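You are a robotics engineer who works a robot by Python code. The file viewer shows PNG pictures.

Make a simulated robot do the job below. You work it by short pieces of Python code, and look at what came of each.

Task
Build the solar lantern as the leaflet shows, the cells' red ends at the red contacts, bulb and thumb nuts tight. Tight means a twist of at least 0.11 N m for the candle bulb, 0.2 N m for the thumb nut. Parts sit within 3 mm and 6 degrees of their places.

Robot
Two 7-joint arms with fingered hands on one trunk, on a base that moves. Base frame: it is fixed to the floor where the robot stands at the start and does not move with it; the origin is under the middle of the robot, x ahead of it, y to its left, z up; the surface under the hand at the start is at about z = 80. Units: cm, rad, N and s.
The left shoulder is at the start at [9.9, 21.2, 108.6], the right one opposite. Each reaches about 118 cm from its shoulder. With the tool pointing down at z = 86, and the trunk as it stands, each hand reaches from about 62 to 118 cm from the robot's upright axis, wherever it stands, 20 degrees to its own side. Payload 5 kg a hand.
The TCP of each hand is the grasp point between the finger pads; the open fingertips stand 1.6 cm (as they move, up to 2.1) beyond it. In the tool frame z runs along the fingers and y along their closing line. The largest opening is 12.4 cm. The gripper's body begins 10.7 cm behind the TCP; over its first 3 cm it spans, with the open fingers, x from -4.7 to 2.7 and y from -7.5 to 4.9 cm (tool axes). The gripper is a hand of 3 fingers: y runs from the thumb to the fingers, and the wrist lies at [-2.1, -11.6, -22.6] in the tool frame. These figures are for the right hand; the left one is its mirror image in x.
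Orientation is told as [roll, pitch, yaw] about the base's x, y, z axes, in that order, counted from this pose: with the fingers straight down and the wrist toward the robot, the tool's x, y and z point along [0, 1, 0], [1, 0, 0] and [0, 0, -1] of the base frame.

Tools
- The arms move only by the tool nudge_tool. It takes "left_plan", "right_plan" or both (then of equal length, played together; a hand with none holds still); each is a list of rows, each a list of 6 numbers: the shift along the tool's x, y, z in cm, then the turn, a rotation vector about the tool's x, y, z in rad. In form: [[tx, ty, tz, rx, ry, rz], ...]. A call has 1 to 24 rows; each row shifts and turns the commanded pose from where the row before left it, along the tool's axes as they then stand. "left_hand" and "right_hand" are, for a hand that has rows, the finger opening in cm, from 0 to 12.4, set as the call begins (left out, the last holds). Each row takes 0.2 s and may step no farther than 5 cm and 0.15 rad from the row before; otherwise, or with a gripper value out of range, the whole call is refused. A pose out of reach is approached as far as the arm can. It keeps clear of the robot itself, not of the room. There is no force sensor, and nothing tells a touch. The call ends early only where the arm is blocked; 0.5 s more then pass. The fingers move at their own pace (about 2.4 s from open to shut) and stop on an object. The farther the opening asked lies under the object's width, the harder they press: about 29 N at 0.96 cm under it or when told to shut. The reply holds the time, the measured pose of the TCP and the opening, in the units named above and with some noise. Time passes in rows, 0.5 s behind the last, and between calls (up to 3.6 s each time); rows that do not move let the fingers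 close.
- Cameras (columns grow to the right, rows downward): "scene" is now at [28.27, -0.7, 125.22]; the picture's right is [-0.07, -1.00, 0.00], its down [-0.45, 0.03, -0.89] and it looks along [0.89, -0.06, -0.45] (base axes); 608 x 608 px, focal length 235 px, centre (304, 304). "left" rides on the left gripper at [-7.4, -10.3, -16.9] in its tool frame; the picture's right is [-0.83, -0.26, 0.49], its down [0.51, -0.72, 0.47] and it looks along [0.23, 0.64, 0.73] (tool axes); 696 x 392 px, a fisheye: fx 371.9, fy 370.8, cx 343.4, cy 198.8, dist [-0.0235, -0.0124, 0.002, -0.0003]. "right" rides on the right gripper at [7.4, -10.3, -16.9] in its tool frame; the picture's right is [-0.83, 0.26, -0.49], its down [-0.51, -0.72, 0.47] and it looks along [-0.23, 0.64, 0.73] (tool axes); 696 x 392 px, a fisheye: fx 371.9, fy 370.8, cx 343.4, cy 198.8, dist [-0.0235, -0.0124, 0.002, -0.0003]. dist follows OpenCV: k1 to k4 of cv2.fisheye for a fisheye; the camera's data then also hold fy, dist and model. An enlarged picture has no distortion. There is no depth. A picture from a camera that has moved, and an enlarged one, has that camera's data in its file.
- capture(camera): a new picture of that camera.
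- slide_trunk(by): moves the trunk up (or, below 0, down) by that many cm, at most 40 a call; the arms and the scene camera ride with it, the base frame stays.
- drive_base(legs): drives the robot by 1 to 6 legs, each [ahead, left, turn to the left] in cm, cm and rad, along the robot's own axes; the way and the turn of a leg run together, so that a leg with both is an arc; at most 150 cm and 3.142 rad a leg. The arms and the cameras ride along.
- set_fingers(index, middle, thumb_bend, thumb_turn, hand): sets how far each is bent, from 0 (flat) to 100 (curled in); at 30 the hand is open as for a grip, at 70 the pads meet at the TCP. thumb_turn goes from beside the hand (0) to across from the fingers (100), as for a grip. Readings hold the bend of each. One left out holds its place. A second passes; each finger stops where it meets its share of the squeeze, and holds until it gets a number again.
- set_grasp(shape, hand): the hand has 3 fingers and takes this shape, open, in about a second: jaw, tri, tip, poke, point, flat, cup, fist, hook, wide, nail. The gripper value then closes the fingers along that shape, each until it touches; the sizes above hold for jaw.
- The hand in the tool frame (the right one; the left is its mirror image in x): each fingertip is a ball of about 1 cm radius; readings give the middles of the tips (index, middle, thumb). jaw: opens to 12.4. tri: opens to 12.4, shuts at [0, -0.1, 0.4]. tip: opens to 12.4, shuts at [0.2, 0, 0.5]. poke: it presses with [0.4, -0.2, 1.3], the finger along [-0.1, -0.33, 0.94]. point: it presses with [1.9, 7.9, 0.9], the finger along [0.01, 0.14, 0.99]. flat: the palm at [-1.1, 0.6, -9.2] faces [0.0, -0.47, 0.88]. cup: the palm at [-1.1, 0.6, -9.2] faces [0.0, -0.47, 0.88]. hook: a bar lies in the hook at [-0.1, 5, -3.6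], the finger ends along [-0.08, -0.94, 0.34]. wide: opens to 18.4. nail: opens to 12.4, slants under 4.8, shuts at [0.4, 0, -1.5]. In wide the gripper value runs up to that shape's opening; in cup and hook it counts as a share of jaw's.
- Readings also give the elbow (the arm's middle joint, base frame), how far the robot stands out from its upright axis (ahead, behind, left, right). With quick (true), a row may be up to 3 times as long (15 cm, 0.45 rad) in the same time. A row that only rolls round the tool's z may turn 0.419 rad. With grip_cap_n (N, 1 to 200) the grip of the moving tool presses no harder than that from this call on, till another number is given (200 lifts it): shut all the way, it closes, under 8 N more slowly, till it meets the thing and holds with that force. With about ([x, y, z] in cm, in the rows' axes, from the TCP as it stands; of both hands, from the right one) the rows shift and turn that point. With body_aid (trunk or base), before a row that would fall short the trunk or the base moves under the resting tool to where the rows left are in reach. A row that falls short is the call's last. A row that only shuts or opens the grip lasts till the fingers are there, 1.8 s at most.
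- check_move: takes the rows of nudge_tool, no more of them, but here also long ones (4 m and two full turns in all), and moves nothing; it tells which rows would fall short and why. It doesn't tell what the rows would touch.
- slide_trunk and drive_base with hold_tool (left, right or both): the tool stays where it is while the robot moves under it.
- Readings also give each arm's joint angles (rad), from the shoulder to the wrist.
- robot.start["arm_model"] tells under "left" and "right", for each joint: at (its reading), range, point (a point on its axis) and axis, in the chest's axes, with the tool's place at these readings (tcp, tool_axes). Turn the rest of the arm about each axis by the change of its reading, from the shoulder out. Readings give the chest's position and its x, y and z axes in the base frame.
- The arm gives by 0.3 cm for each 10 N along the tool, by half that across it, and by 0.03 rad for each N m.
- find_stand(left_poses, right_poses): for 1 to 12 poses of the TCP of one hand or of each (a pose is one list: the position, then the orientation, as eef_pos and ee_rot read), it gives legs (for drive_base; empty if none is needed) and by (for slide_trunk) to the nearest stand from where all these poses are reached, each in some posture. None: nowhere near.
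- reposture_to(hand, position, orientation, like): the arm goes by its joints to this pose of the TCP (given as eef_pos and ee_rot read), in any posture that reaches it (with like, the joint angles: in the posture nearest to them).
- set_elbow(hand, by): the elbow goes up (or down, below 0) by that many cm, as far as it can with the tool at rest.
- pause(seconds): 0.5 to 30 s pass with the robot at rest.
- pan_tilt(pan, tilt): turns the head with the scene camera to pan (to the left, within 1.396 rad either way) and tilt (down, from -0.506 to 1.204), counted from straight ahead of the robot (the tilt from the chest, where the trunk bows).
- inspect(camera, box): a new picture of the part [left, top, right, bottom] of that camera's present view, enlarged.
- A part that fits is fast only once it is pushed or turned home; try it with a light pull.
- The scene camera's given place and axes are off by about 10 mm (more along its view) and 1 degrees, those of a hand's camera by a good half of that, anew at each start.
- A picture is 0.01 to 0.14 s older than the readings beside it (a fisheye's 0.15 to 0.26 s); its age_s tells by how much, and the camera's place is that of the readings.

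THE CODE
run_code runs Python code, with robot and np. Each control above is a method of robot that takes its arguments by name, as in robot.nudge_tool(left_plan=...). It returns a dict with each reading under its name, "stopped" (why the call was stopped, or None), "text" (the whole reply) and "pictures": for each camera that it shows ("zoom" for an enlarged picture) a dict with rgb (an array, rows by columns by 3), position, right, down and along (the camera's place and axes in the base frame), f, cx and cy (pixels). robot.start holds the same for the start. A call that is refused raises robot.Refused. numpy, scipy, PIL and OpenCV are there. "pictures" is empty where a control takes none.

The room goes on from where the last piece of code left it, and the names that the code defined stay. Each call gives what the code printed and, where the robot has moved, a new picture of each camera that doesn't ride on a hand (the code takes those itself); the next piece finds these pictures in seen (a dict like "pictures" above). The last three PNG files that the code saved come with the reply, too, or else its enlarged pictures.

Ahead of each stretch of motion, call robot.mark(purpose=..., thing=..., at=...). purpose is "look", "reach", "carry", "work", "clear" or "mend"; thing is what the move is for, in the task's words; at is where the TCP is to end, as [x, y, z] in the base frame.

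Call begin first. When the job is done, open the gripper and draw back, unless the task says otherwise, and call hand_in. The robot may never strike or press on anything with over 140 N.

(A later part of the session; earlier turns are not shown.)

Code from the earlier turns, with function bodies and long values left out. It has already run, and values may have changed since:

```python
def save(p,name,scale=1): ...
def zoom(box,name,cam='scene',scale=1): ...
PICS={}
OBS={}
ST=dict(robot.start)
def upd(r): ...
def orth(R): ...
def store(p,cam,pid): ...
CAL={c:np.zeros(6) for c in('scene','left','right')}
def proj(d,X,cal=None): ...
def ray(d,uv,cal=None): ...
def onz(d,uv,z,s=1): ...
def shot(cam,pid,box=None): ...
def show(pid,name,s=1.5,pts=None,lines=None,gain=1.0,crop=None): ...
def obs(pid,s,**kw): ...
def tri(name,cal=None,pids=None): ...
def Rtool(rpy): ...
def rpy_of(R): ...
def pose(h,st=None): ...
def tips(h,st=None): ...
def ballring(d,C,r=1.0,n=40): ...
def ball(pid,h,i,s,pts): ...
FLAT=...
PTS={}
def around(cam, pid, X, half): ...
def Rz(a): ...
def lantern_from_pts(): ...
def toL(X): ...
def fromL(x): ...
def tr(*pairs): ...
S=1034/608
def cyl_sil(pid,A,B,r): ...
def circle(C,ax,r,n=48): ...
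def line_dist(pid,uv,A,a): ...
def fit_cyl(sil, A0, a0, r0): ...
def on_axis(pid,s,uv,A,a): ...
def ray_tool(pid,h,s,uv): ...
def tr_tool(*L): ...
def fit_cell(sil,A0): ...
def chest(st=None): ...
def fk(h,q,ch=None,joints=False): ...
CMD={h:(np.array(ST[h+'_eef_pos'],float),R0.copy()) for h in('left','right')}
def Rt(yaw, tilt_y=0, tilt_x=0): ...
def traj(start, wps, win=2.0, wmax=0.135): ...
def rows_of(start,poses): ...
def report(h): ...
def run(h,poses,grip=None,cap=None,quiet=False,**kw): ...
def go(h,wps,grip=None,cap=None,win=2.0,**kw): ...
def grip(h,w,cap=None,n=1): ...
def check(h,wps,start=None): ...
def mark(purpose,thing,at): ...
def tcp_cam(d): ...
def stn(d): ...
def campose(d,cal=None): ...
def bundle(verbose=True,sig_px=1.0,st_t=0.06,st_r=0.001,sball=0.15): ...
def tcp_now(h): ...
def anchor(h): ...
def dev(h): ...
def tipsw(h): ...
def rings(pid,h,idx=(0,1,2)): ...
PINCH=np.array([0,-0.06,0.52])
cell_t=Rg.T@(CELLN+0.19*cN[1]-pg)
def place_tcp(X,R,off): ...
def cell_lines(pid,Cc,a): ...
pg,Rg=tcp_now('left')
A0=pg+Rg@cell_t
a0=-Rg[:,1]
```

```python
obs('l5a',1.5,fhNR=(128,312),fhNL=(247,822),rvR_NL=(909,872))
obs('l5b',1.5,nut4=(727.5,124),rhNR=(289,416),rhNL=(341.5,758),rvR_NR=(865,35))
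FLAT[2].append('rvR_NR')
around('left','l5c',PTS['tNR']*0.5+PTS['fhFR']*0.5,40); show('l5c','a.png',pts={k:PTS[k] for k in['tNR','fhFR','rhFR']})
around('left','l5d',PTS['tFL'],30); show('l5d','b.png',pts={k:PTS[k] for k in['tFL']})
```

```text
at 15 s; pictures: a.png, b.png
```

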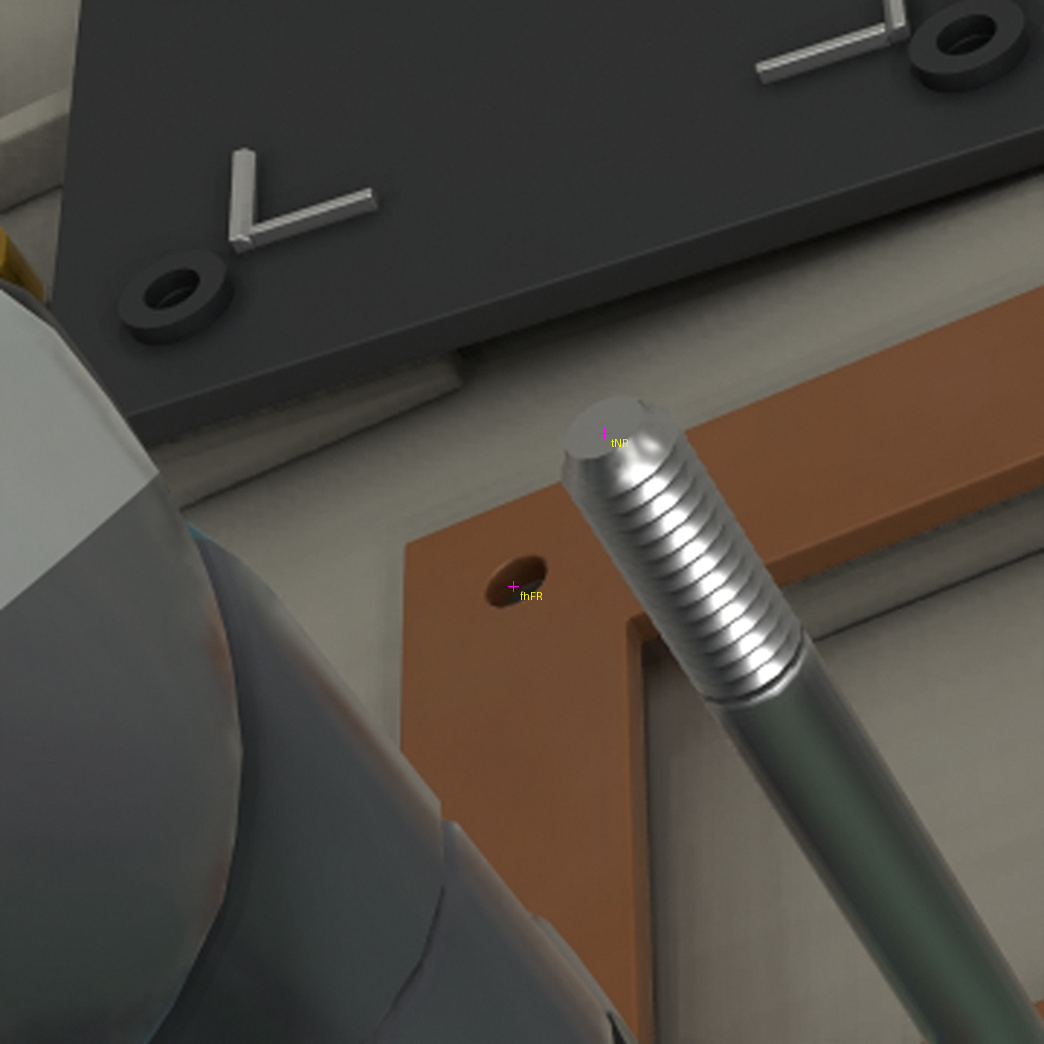

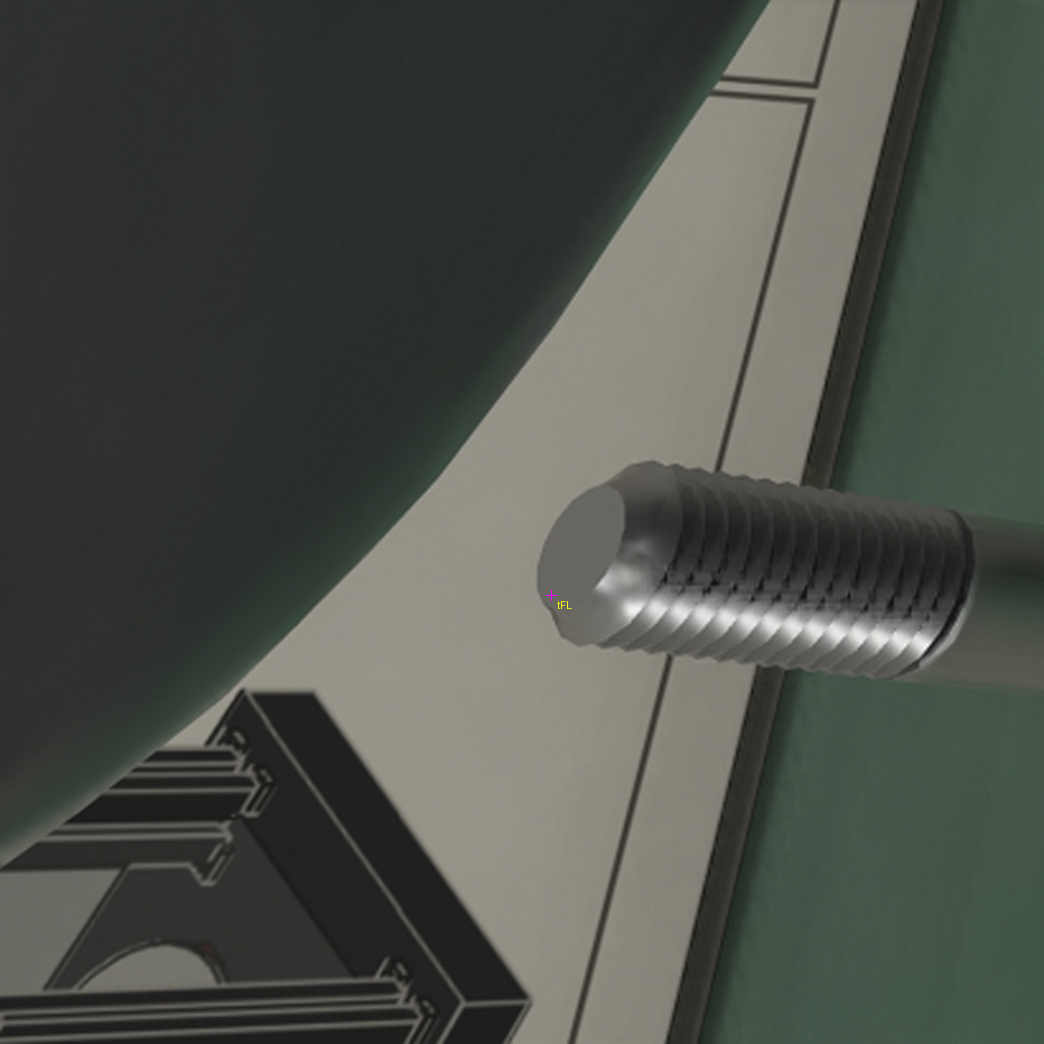

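```python
obs('l5c',1.5,tNR=(605,428),fhFR=(516,581.5),rhFL=(172,289))
obs('l5d',1.5,tFL=(581,547))
for k in list(CAL):
    if not isinstance(k,str): del CAL[k]
bundle(); LC,LY=lantern_from_pts(); LYd=np.degrees(LY); print(LC,LYd)
for k in('tNL','tNR','tFL','tFR','stud'): print(k,toL(PTS[k]))
pg,Rg=tcp_now('left'); A0=pg+Rg@cell_t
c=fit_cyl([('s5',S,[(330,472),(630,419),(335,606),(660,552)]),('l5',1.5,[(356,340),(463,730),(539,277),(693,745)]),('r5',1.5,[(385,421),(705,538),(345,522),(672,633)])],A0,Rz(LY)[:,1],0.71)
print(toL(A0),toL(c[0]),c[1]@Rz(LY),c[2],c[3])
for a in(('r5',1.5,(695,588)),('s5',S,(650,485)),('l5',1.5,(447,308))): print(toL(on_axis(*a,c[0],c[1])+1.395*c[1]))
print('contact bottoms',toL(onz('l5',(905,1027),LC[2],1.5)),toL(onz('r5',(842,888),LC[2],1.5)),toL(onz('r5',(812,880),LC[2],1.5)),toL(onz('r5',(404,748),LC[2],1.5)),toL(onz('r5',(442,704),LC[2],1.5)))
```

```text
cost 24.815159594925845 rb [0.903 1.099]
scene [ 1.018  0.849 -1.237] [ 0.121 -0.015 -0.278] sd [0.146 0.103 0.081]
left [-0.252  0.061  0.154] [ 0.283 -0.946  0.354] sd [0.053 0.056 0.085]
right [ 0.043 -0.631  0.133] [-0.077 -0.125 -0.248] sd [0.109 0.083 0.135]
['left', '47.7', '20.02', '123.42'] [ 0.038  0.018 -0.02 ] [-0.004 -0.033  0.016] sd 
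['left', '64.73', '18.41', '99.88'] [-0.075  0.004 -0.015] [ 0.005  0.021 -0.014] sd 
['left', '72.42', '-2.48', '106.25'] [-0.02   0.069 -0.006] [ 0.042 -0.001 -0.008] sd 
['right', '55.43', '-32.58', '126.97'] [ 0.012 -0.012  0.026] [-0.006 -0.002  0.006] sd 
['right', '55.44', '-32.58', '126.96'] [ 0.015 -0.015  0.003] [-0.007 -0.008 -0.009] sd 
['scene', '28.22', '-0.7', '125.36'] [0.001 0.004 0.001] [ 0.003 -0.002  0.002] sd 
['scene', '28.22', '-0.69', '125.34'] [-0.005  0.005 -0.009] [-0.     0.007  0.005] sd 
['scene', '28.27', '-0.7', '125.22'] [-0.008 -0.005 -0.007] [-0.007  0.007 -0.   ] sd 
['scene', '28.34', '-0.7', '124.99'] [ 0.007 -0.007  0.014] [ 0.003 -0.013 -0.006] sd 
cFL [86.907 -2.425 81.933] [0.105 0.056 0.097]
cFR [ 90.22  -15.415  81.933] [0.11  0.067 0.096]
cNL [73.88  -5.687 81.937] [0.078 0.047 0.094]
cNR [ 77.285 -18.763  81.943] [0.083 0.059 0.095]
fhFL [ 87.136 -25.124  81.905] [0.099 0.07  0.092]
fhFR [ 87.692 -35.143  81.895] [0.099 0.088 0.092]
fhNL [ 77.106 -25.659  81.913] [0.074 0.061 0.088]
fhNR [ 77.672 -35.681  81.902] [0.083 0.081 0.09 ]
nut1 [101.236 -42.115  81.823] [0.294 0.148 0.244]
nut2 [ 97.115 -45.385  81.822] [0.27  0.16  0.244]
nut4 [ 75.215 -54.871  81.893] [0.107 0.158 0.108]
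pFL [75.464 35.548 92.025] [0.172 0.115 0.143]
pFR [76.066 27.065 92.029] [0.164 0.076 0.144]
rhFL [ 92.398 -41.952  82.519] [0.142 0.181 0.134]
rhFR [ 93.192 -51.954  82.474] [0.257 0.198 0.246]
rhNL [ 82.402 -42.525  81.477] [0.105 0.149 0.119]
rhNR [ 83.111 -52.514  81.476] [0.118 0.174 0.117]
rvL_FR [100.724   6.469  80.547] [0.157 0.113 0.092]
rvL_NR [68.411  4.19  80.532] [0.063 0.04  0.085]
rvR_FL [102.616 -21.07   80.542] [0.154 0.096 0.091]
rvR_NL [ 70.284 -23.36   80.562] [0.067 0.056 0.086]
rvR_NR [ 72.827 -58.743  80.539] [0.109 0.148 0.091]
stud [ 82.03  -10.533  86.235] [0.079 0.046 0.084]
tFL [85.614 -4.455 96.277] [0.087 0.044 0.074]
tFR [ 88.059 -14.127  96.287] [0.094 0.054 0.074]
tNL [75.918 -6.94  96.28 ] [0.068 0.04  0.071]
tNR [ 78.397 -16.604  96.295] [0.07  0.047 0.07 ]
('s0b', 'cNR', array([0.4, 2.2]))
('l0f', 'left0', array([-0.05, -0.03,  0.01,  0.05,  0.07,  0.09,  0.08]))
('l0f', 'left1', array([ 0.06,  0.02,  0.02, -0.01, -0.  ,  0.  , -0.02, -0.03]))
('r0f', 'right0', array([-0.08, -0.1 , -0.09, -0.04, -0.01,  0.03,  0.07]))
('r0f', 'right1', array([ 0.05,  0.01, -0.01, -0.03, -0.03, -0.04, -0.03,  0.  ]))
('s0rf', 'right0', array([-0.03, -0.02, -0.  ,  0.06,  0.04]))
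('s0rf', 'right1', array([ 0.08,  0.03,  0.04, -0.02]))
('s0rf', 'right2', array([-0.01, -0.  , -0.03, -0.04]))
('s0lf', 'left0', array([-0.  ,  0.  ,  0.01,  0.02,  0.01]))
('s0lf', 'left1', array([-0.02, -0.07, -0.07, -0.06, -0.01]))
('s0lf', 'left2', array([0.01, 0.02, 0.03, 0.05, 0.04]))
('l1f', 'left0', array([ 0.  , -0.  , -0.  , -0.01, -0.  ,  0.01,  0.02]))
('l1a', 'left2', array([0.05, 0.06, 0.07, 0.08, 0.09, 0.11]))
('s1h', 'left0', array([-0.  , -0.08, -0.08, -0.01]))
('s1h', 'left2', array([ 0.02,  0.03, -0.  , -0.06]))
('s1h', 'left1', array([ 0.03,  0.03, -0.01,  0.01]))
[ 81.997 -10.531  81.936] 14.331468604242515
tNL [-5.001  4.985 14.344]
tNR [-4.991 -4.993 14.359]
tFL [ 5.009  4.992 14.341]
tFR [ 4.984 -4.984 14.35 ]
stud [ 0.031 -0.009  4.299]
[-2.428  0.122  5.668] [-2.341  0.122  5.787] [-0.     1.     0.017] 0.7042064396809186 [-0.013  0.005 -0.019  0.019  0.004  0.014  0.017  0.005 -0.001 -0.009  0.013 -0.034]
[-2.341  0.211  5.789]
[-2.341  0.043  5.786]
[-2.341  0.081  5.787]
contact bottoms [-2.717  2.902  0.   ] [-2.601 -2.948  0.   ] [-2.628 -2.558  0.   ] [-2.601  2.642  0.   ] [-1.682  2.582  0.   ]
at 15 s; pictures: none, as the robot has not moved
```

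```python
def go(h,wps,grip=None,cap=None,win=2.0,settle=0,**kw):
    ps=traj(CMD[h],wps,win); return run(h,ps+[ps[-1]]*settle,grip,cap,**kw)
Xc=fromL([-2.341,0.09,5.787]); cell_t=Rg.T@(Xc-pg); print(cell_t)
dX=fromL([-2.23,0,2.32])-Xc; p=CMD['left'][0]+dX
mark('carry','cell',p)
go('left',[(p+[0,0,1.0],None,1.5),(p,None,0.7)],settle=1); dev('left')
pg,Rg=tcp_now('left'); A0=pg+Rg@cell_t; a0=-Rg[:,1]; print(toL(A0))
around('scene','s6',A0,20); show('s6','a.png',s=1.7,gain=1.4,lines=cell_lines('s6',A0,a0))
around('right','r6',A0,35); show('r6','b.png',gain=1.4,lines=cell_lines('r6',A0,a0))
around('left','l6',A0,60); show('l6','c.png',gain=1.4,lines=cell_lines('l6',A0,a0))
```

```text
[ 0.114 -0.212  0.765]
left t 16.3 pos [ 79.77 -11.17  85.  ] err [-0.243  0.158  0.061] rot err(deg) [ 0.036  0.09  -0.009] w 4.57 stopped None
  dev left [ 79.911 -11.238  85.06 ] off [-0.102  0.09   0.121] [-0.058  0.172  0.053]
[-2.192  0.044  2.35 ]
at 16 s; pictures: scene, a.png, b.png, c.png
```

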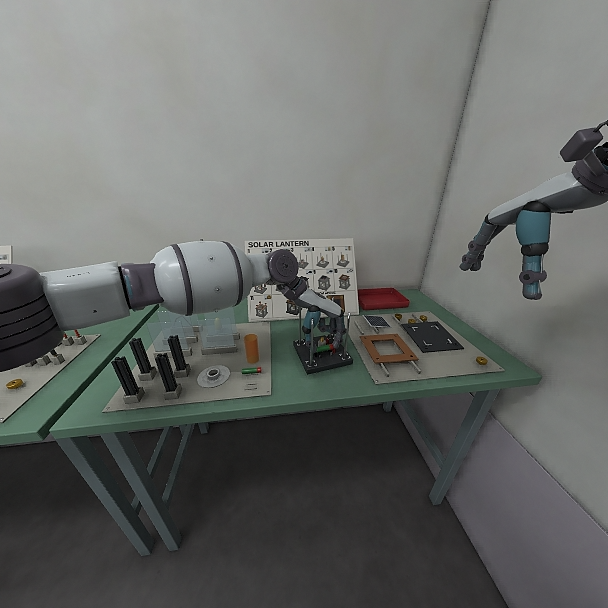

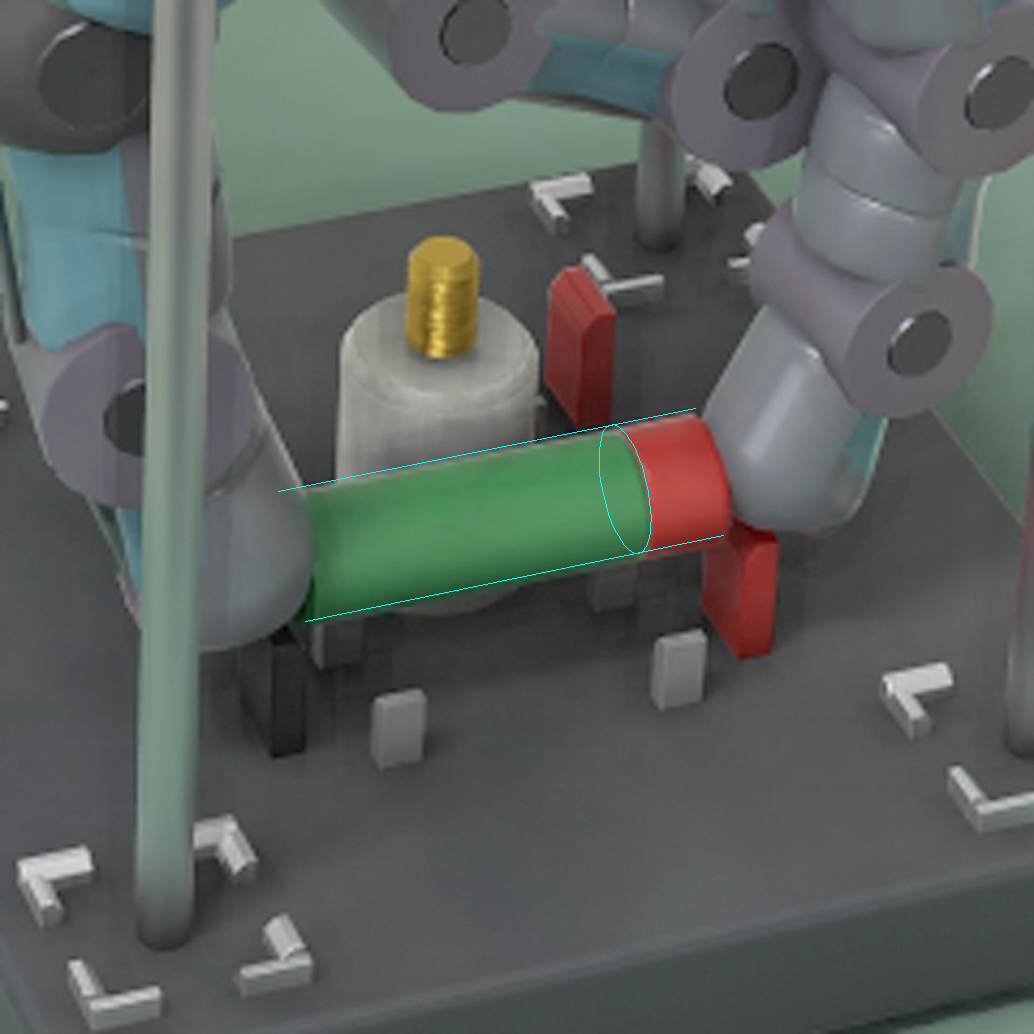

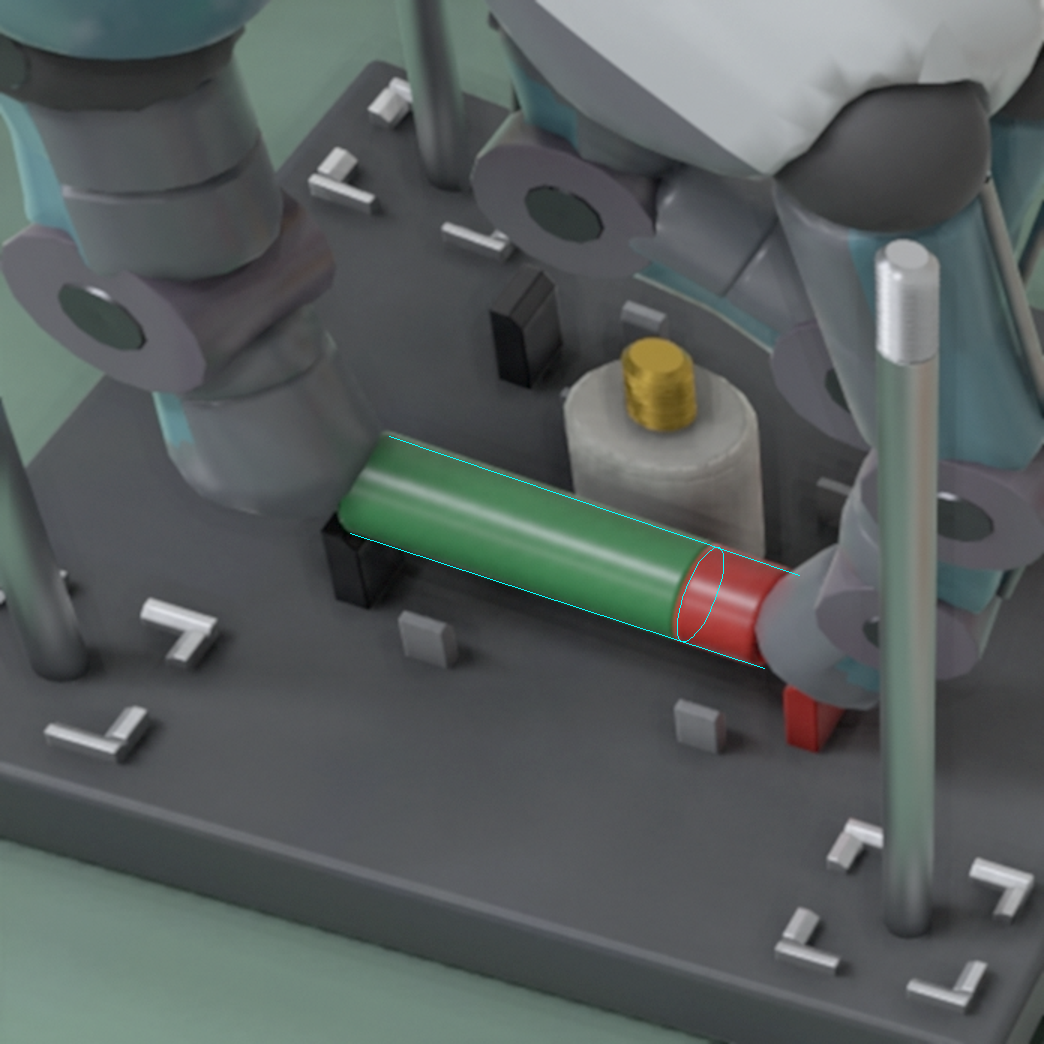

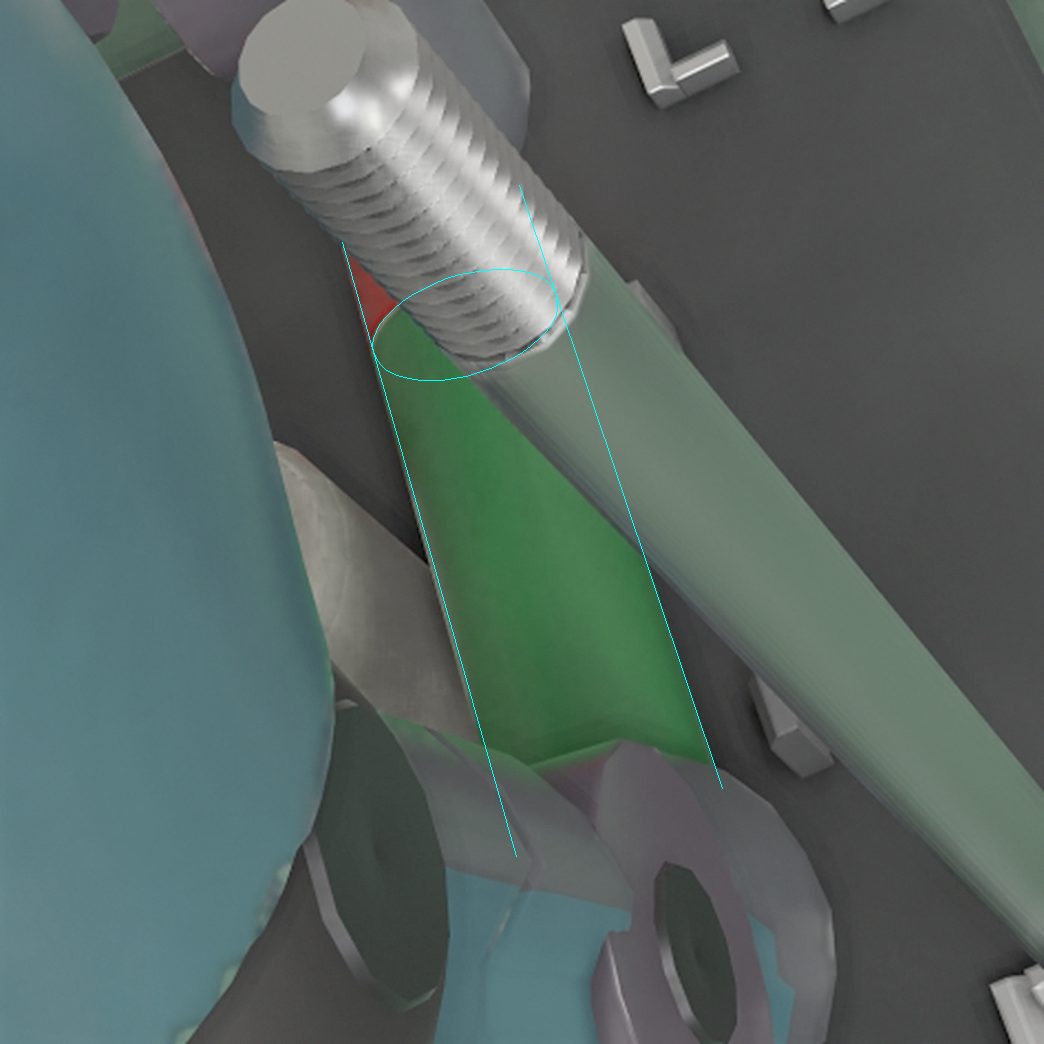

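```python
p=CMD['left'][0]+Rz(LY)@[-0.02,-0.03,-0.17]
mark('carry','cell',p)
run('left',[(p,CMD['left'][1])]*2,quiet=True); dev('left')
mark('clear','cell',p)
grip('left',5.8,n=2); dev('left')
A0=fromL([-2.23,0,0.71]); a0=Rz(LY)[:,1]
around('scene','s7',A0,20); show('s7','a.png',s=1.7,gain=1.4,lines=cell_lines('s7',A0,a0))
around('right','r7',A0,35); show('r7','b.png',gain=1.4,lines=cell_lines('r7',A0,a0))
```

```text
dev left [ 79.995 -11.143  84.916] off [-0.007  0.218  0.148] [-0.178  0.031 -0.014]
left t 18.1 pos [ 79.86 -11.14  84.79] err [-0.141  0.222  0.021] rot err(deg) [ 0.036  0.09  -0.009] w 5.86 stopped None
  tips [[0.06, 3.87, 0.48], [1.29, -0.46, -5.83], [0.0, -4.07, 0.38]] bend [50.0, 94.0, 51.0, 100.0]
  dev left [ 79.99  -11.122  84.863] off [-0.011  0.24   0.095] [-0.171  0.044 -0.016]
at 18 s; pictures: scene, a.png, b.png
```

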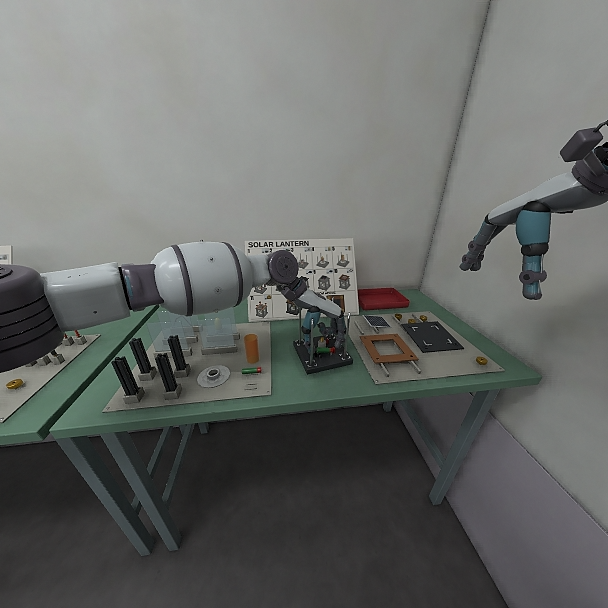

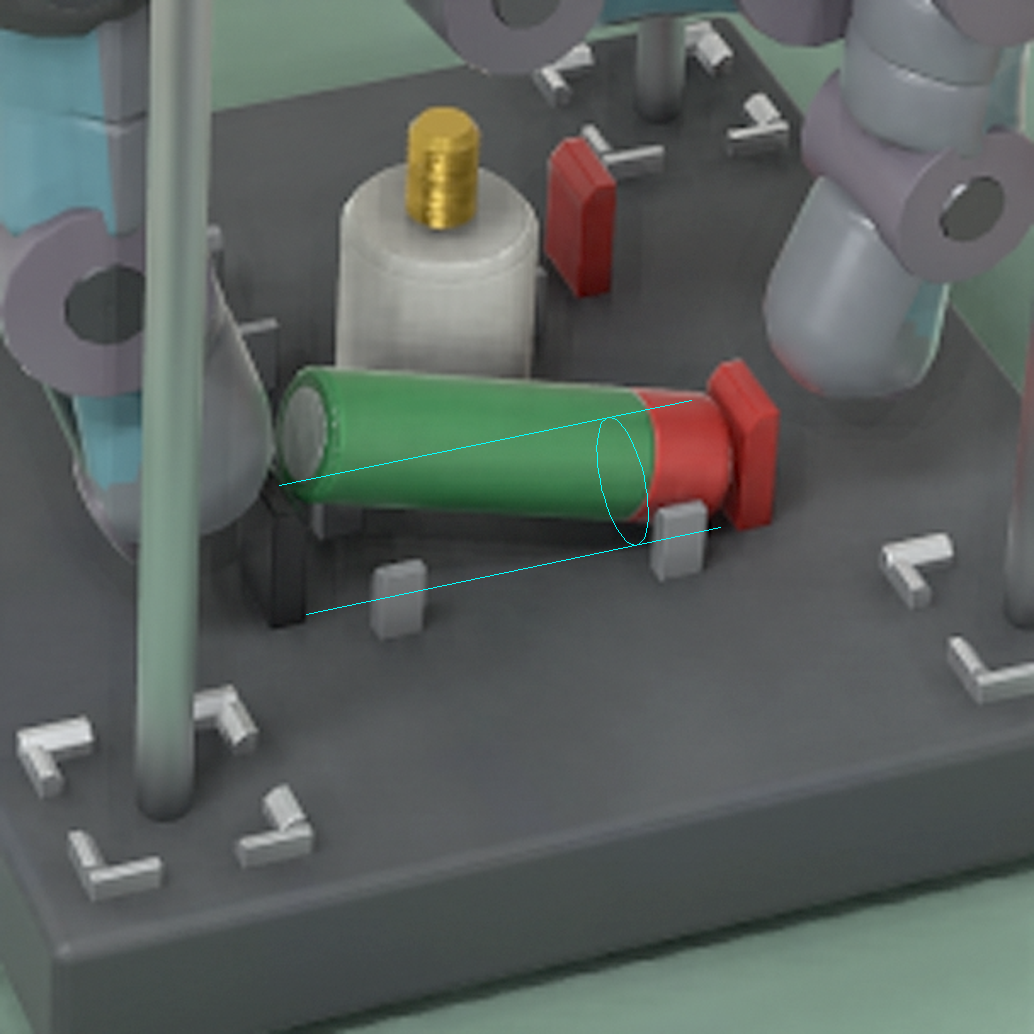

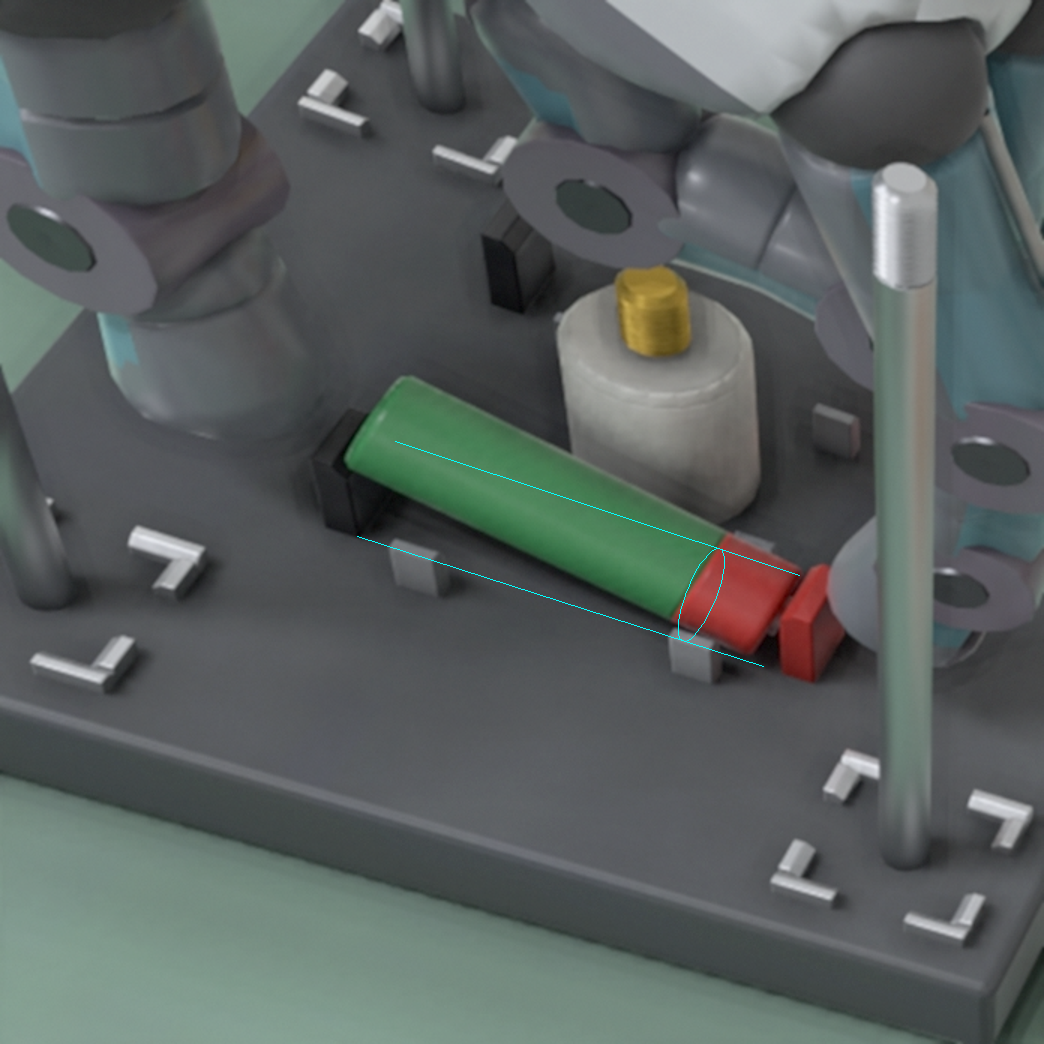

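```python
anchor('left'); R2=Rt(LYd-90,-8)
def tcpL(x,R,off=PINCH): return fromL(x)-R@off
pu=tcpL([-2.25,0.05,4.5],R2); pp=tcpL([-2.25,0.05,1.41+1.0-0.15],R2)
mark('work','cell',pp)
go('left',[(pu,R2,1.5)],win=1.0,quiet=True)
run('left',[CMD['left']]*3+traj(CMD['left'],[(pp,R2,0.6)])+[(pp,R2)],grip=1.4,cap=30); dev('left'); print(ST['left_fingertips'])
around('scene','s7',A0,20); show('s7','a.png',s=1.7,gain=1.4,lines=cell_lines('s7',A0,a0))
around('right','r7',A0,35); show('r7','b.png',gain=1.4,lines=cell_lines('r7',A0,a0))
```

```text
anchor left [ 79.99  -11.122  84.863] shift [-0.011  0.24   0.095] [-0.171  0.044 -0.016]
left t 23.0 pos [ 79.66 -11.29  85.77] err [-0.23  -0.21   1.059] rot err(deg) [ 0.051 -0.201 -0.019] w 1.65 stopped None
  dev left [ 79.693 -11.36   85.9  ] off [-0.197 -0.28   1.188] [ 0.1   -0.091  0.11 ]
[[-0.29, 1.75, 0.51], [1.28, -0.47, -5.59], [-0.07, -1.47, 0.2]]
at 23 s; pictures: scene, a.png, b.png
```

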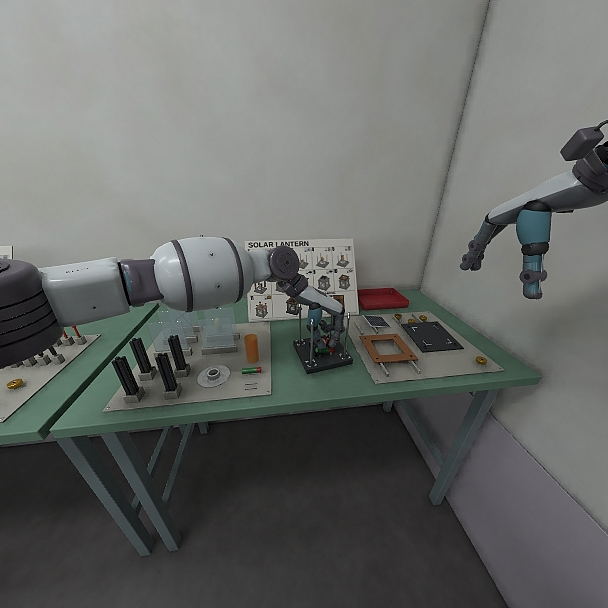

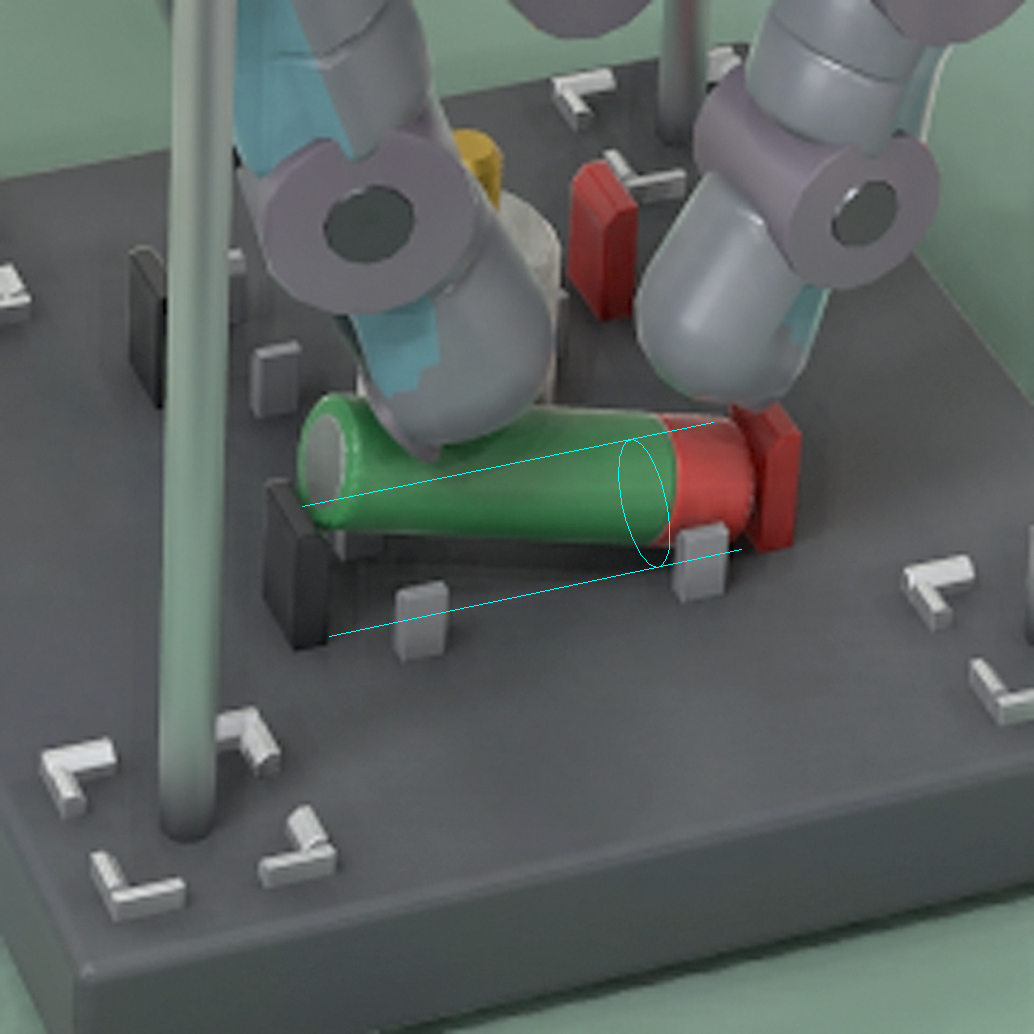

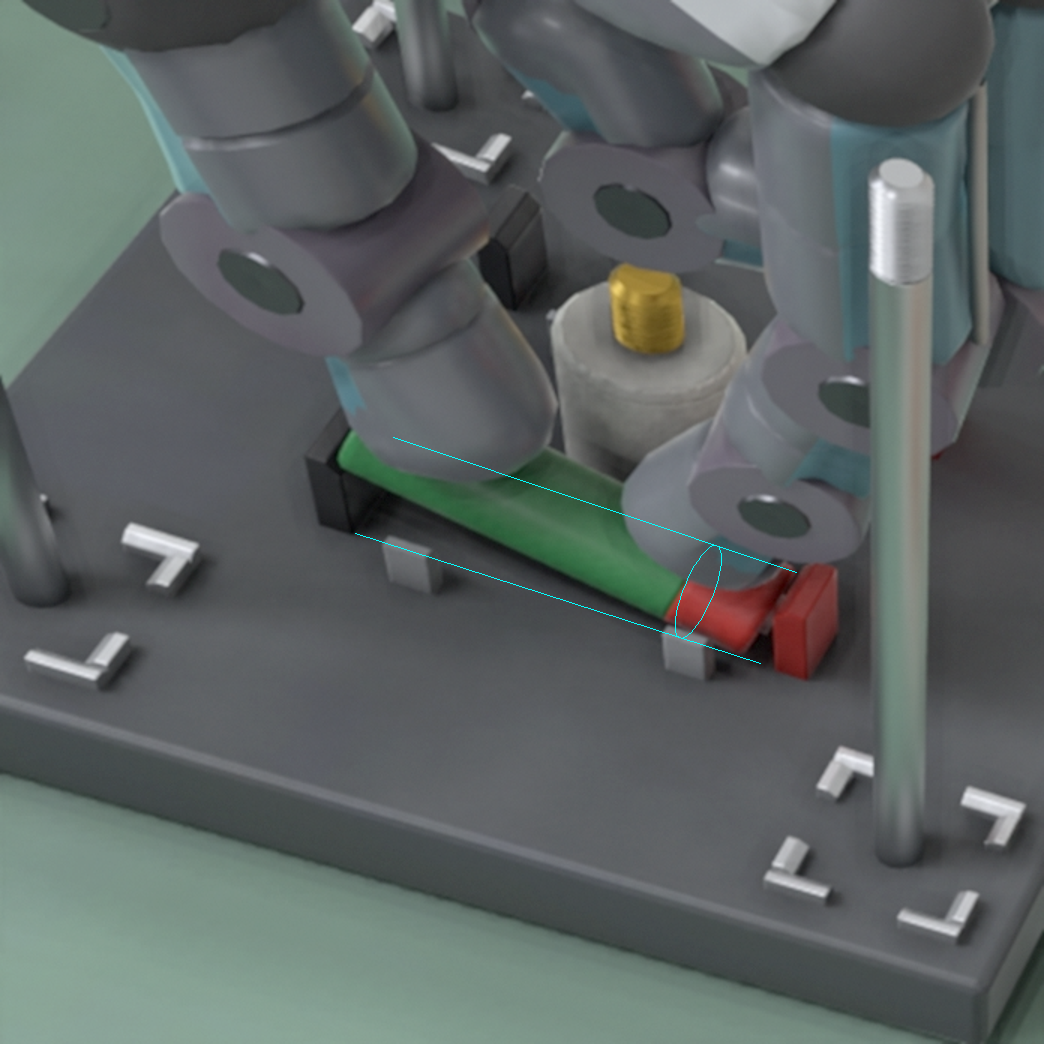

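```python
p=CMD['left'][0]+[0,0,4.0]
mark('mend','cell',p)
go('left',[(p,None,1.5)],settle=1); anchor('left')
Cc=fromL([-2.25,0,1.5])
around('scene','s8',Cc,17); show('s8','a.png',s=1.7,gain=1.5)
around('right','r8',Cc,28); show('r8','b.png',gain=1.5)
around('scene','s8h',CMD['left'][0]+[0,0,6],42); show('s8h','c.png',s=1.7,gain=1.3)
around('right','r8h',CMD['left'][0]+[0,0,5],75)
print(ST['left_fingertips'])
```

```text
left t 24.9 pos [ 79.8  -11.17  88.69] err [-0.09  -0.09  -0.021] rot err(deg) [ 0.134 -0.062 -0.019] w 1.61 stopped None
  anchor left [ 79.781 -11.186  88.637] shift [-0.108 -0.106 -0.075] [ 0.088  0.021 -0.067]
[[-0.29, 1.75, 0.51], [1.28, -0.47, -5.59], [0.01, -1.84, 0.44]]
at 25 s; pictures: scene, a.png, b.png, c.png
```

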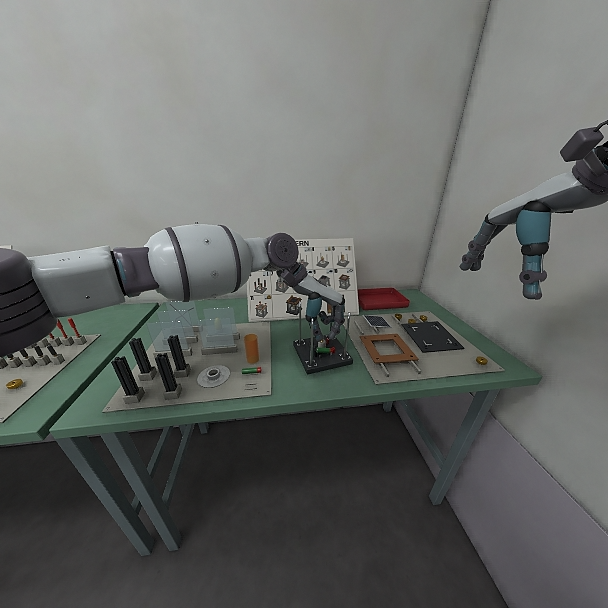

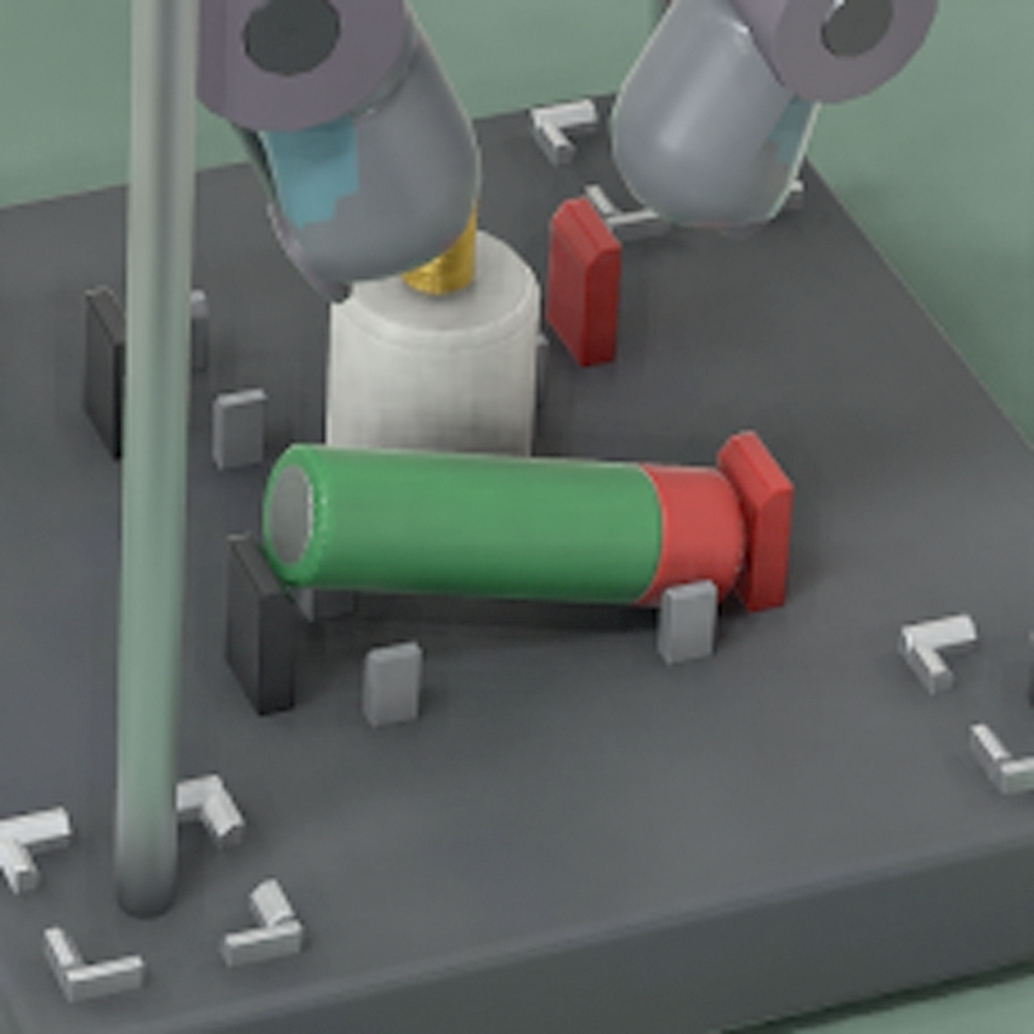

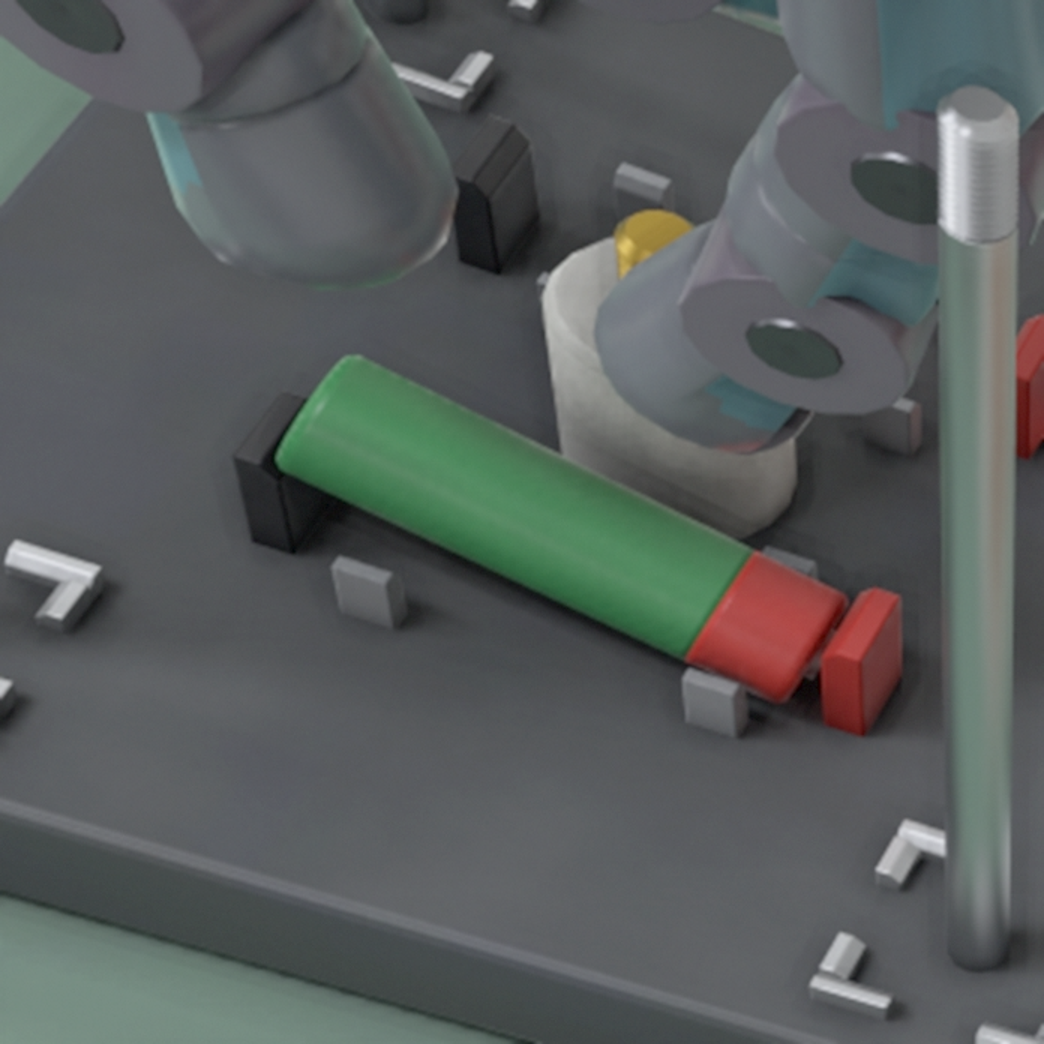

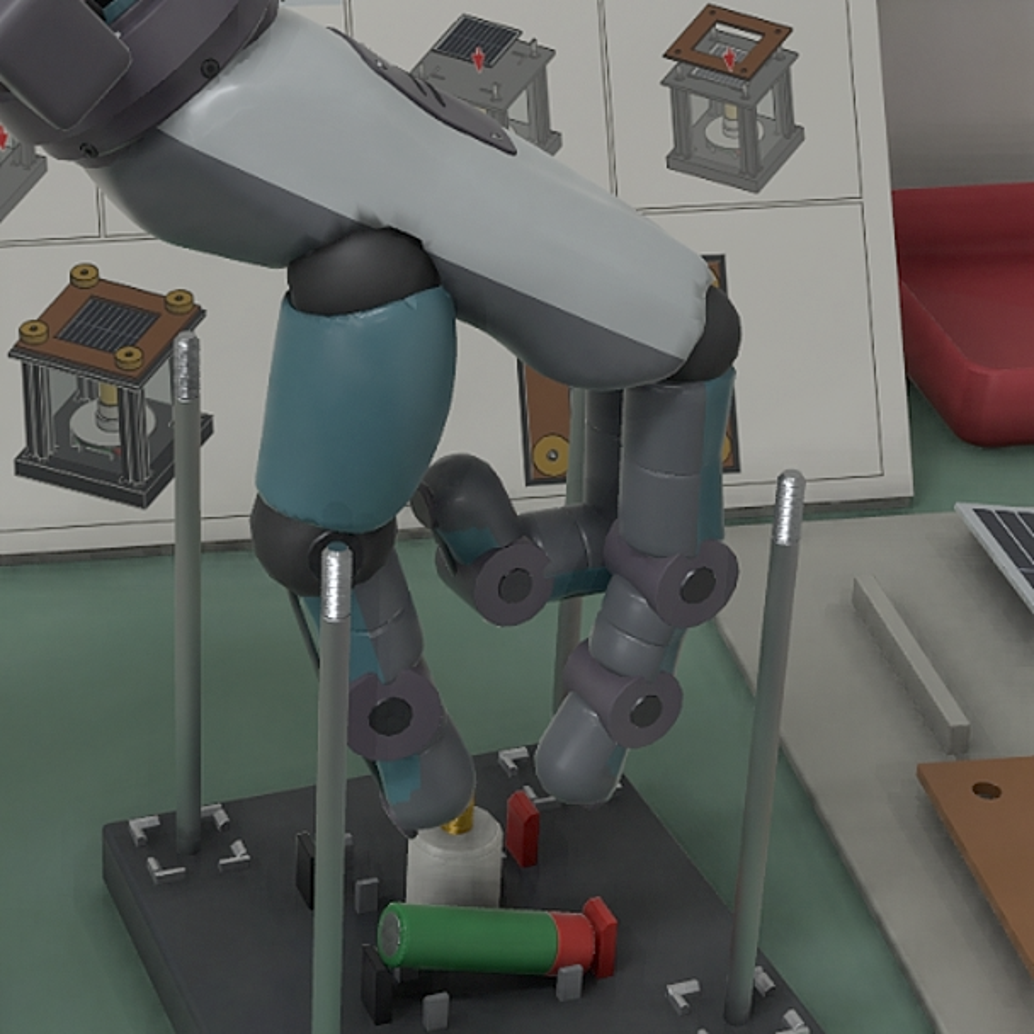

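```python
a0t=Rz(LY)@np.array([0,np.cos(0.31),np.sin(0.31)])
c=fit_cyl([('s8',S,[(310,446),(640,463),(320,587),(635,603)]),('r8',1.5,[(365,358),(752,551),(290,477),(686,658)])],fromL([-2.25,0,1.45]),a0t,0.705)
print(toL(c[0]),c[1]@Rz(LY),c[2],c[3])
print('neg face',toL(on_axis('s8',S,(290,515),c[0],c[1])),'ring',toL(on_axis('r8',1.5,(719,604.5),c[0],c[1])),toL(on_axis('s8',S,(637,533),c[0],c[1])))
so=fit_cyl([('s0c',S,[(418,430),(413,600),(616,425),(607,608)]),('r0d',1.5,[(462,490),(478,615),(677,490),(686,620)]),('l0d',1.5,[(364,500),(351,655),(587,450),(560,630)])],fromL([0,0,1.5]),[0,0,1.],1.08)
print('socket',toL(so[0]),so[1],so[2],so[3])
for nm,a,b in[('red top far in',(747,432),(880,590)),('red top near out',(794,485),(858,661)),('red bot near out',(784,605),(864,735)),('blk bot near in',(294,709),(293,551)),('blk bot near out',(261,715),(253,541)),('blk top near out',(258,601),(236,456))]:
    X,e=tr(('s8',S,a),('r8',1.5,b)); print(nm,toL(X),e)
show('r8h','a.png',gain=1.3)
around('left','l8h',CMD['left'][0]+[0,0,1],130); show('l8h','b.png',gain=1.3)
```

```text
[-2.117  0.011  1.417] [0.011 0.961 0.275] 0.7178840960624674 [-0.009  0.006 -0.009  0.005  0.024 -0.02   0.023 -0.02 ]
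neg face [-2.091  2.39   2.098] ring [-2.132 -1.311  1.038] [-2.134 -1.527  0.976]
socket [ 0.041 -0.039  1.5  ] [0.001 0.008 1.   ] 1.0993252656244554 [-0.021 -0.02   0.026  0.02   0.008  0.02  -0.013 -0.006  0.017  0.009 -0.015 -0.025]
red top far in [-1.841 -2.826  1.83 ] [0.057 0.057]
red top near out [-2.766 -2.964  1.756] [0.031 0.031]
red bot near out [-2.704 -2.975  0.158] [0.05 0.05]
blk bot near in [-2.716  2.564  0.176] [0.06 0.06]
blk bot near out [-2.739  2.924  0.188] [0.042 0.042]
blk top near out [-2.648  2.958  1.59 ] [0.037 0.037]
at 25 s; pictures: a.png, b.png
```

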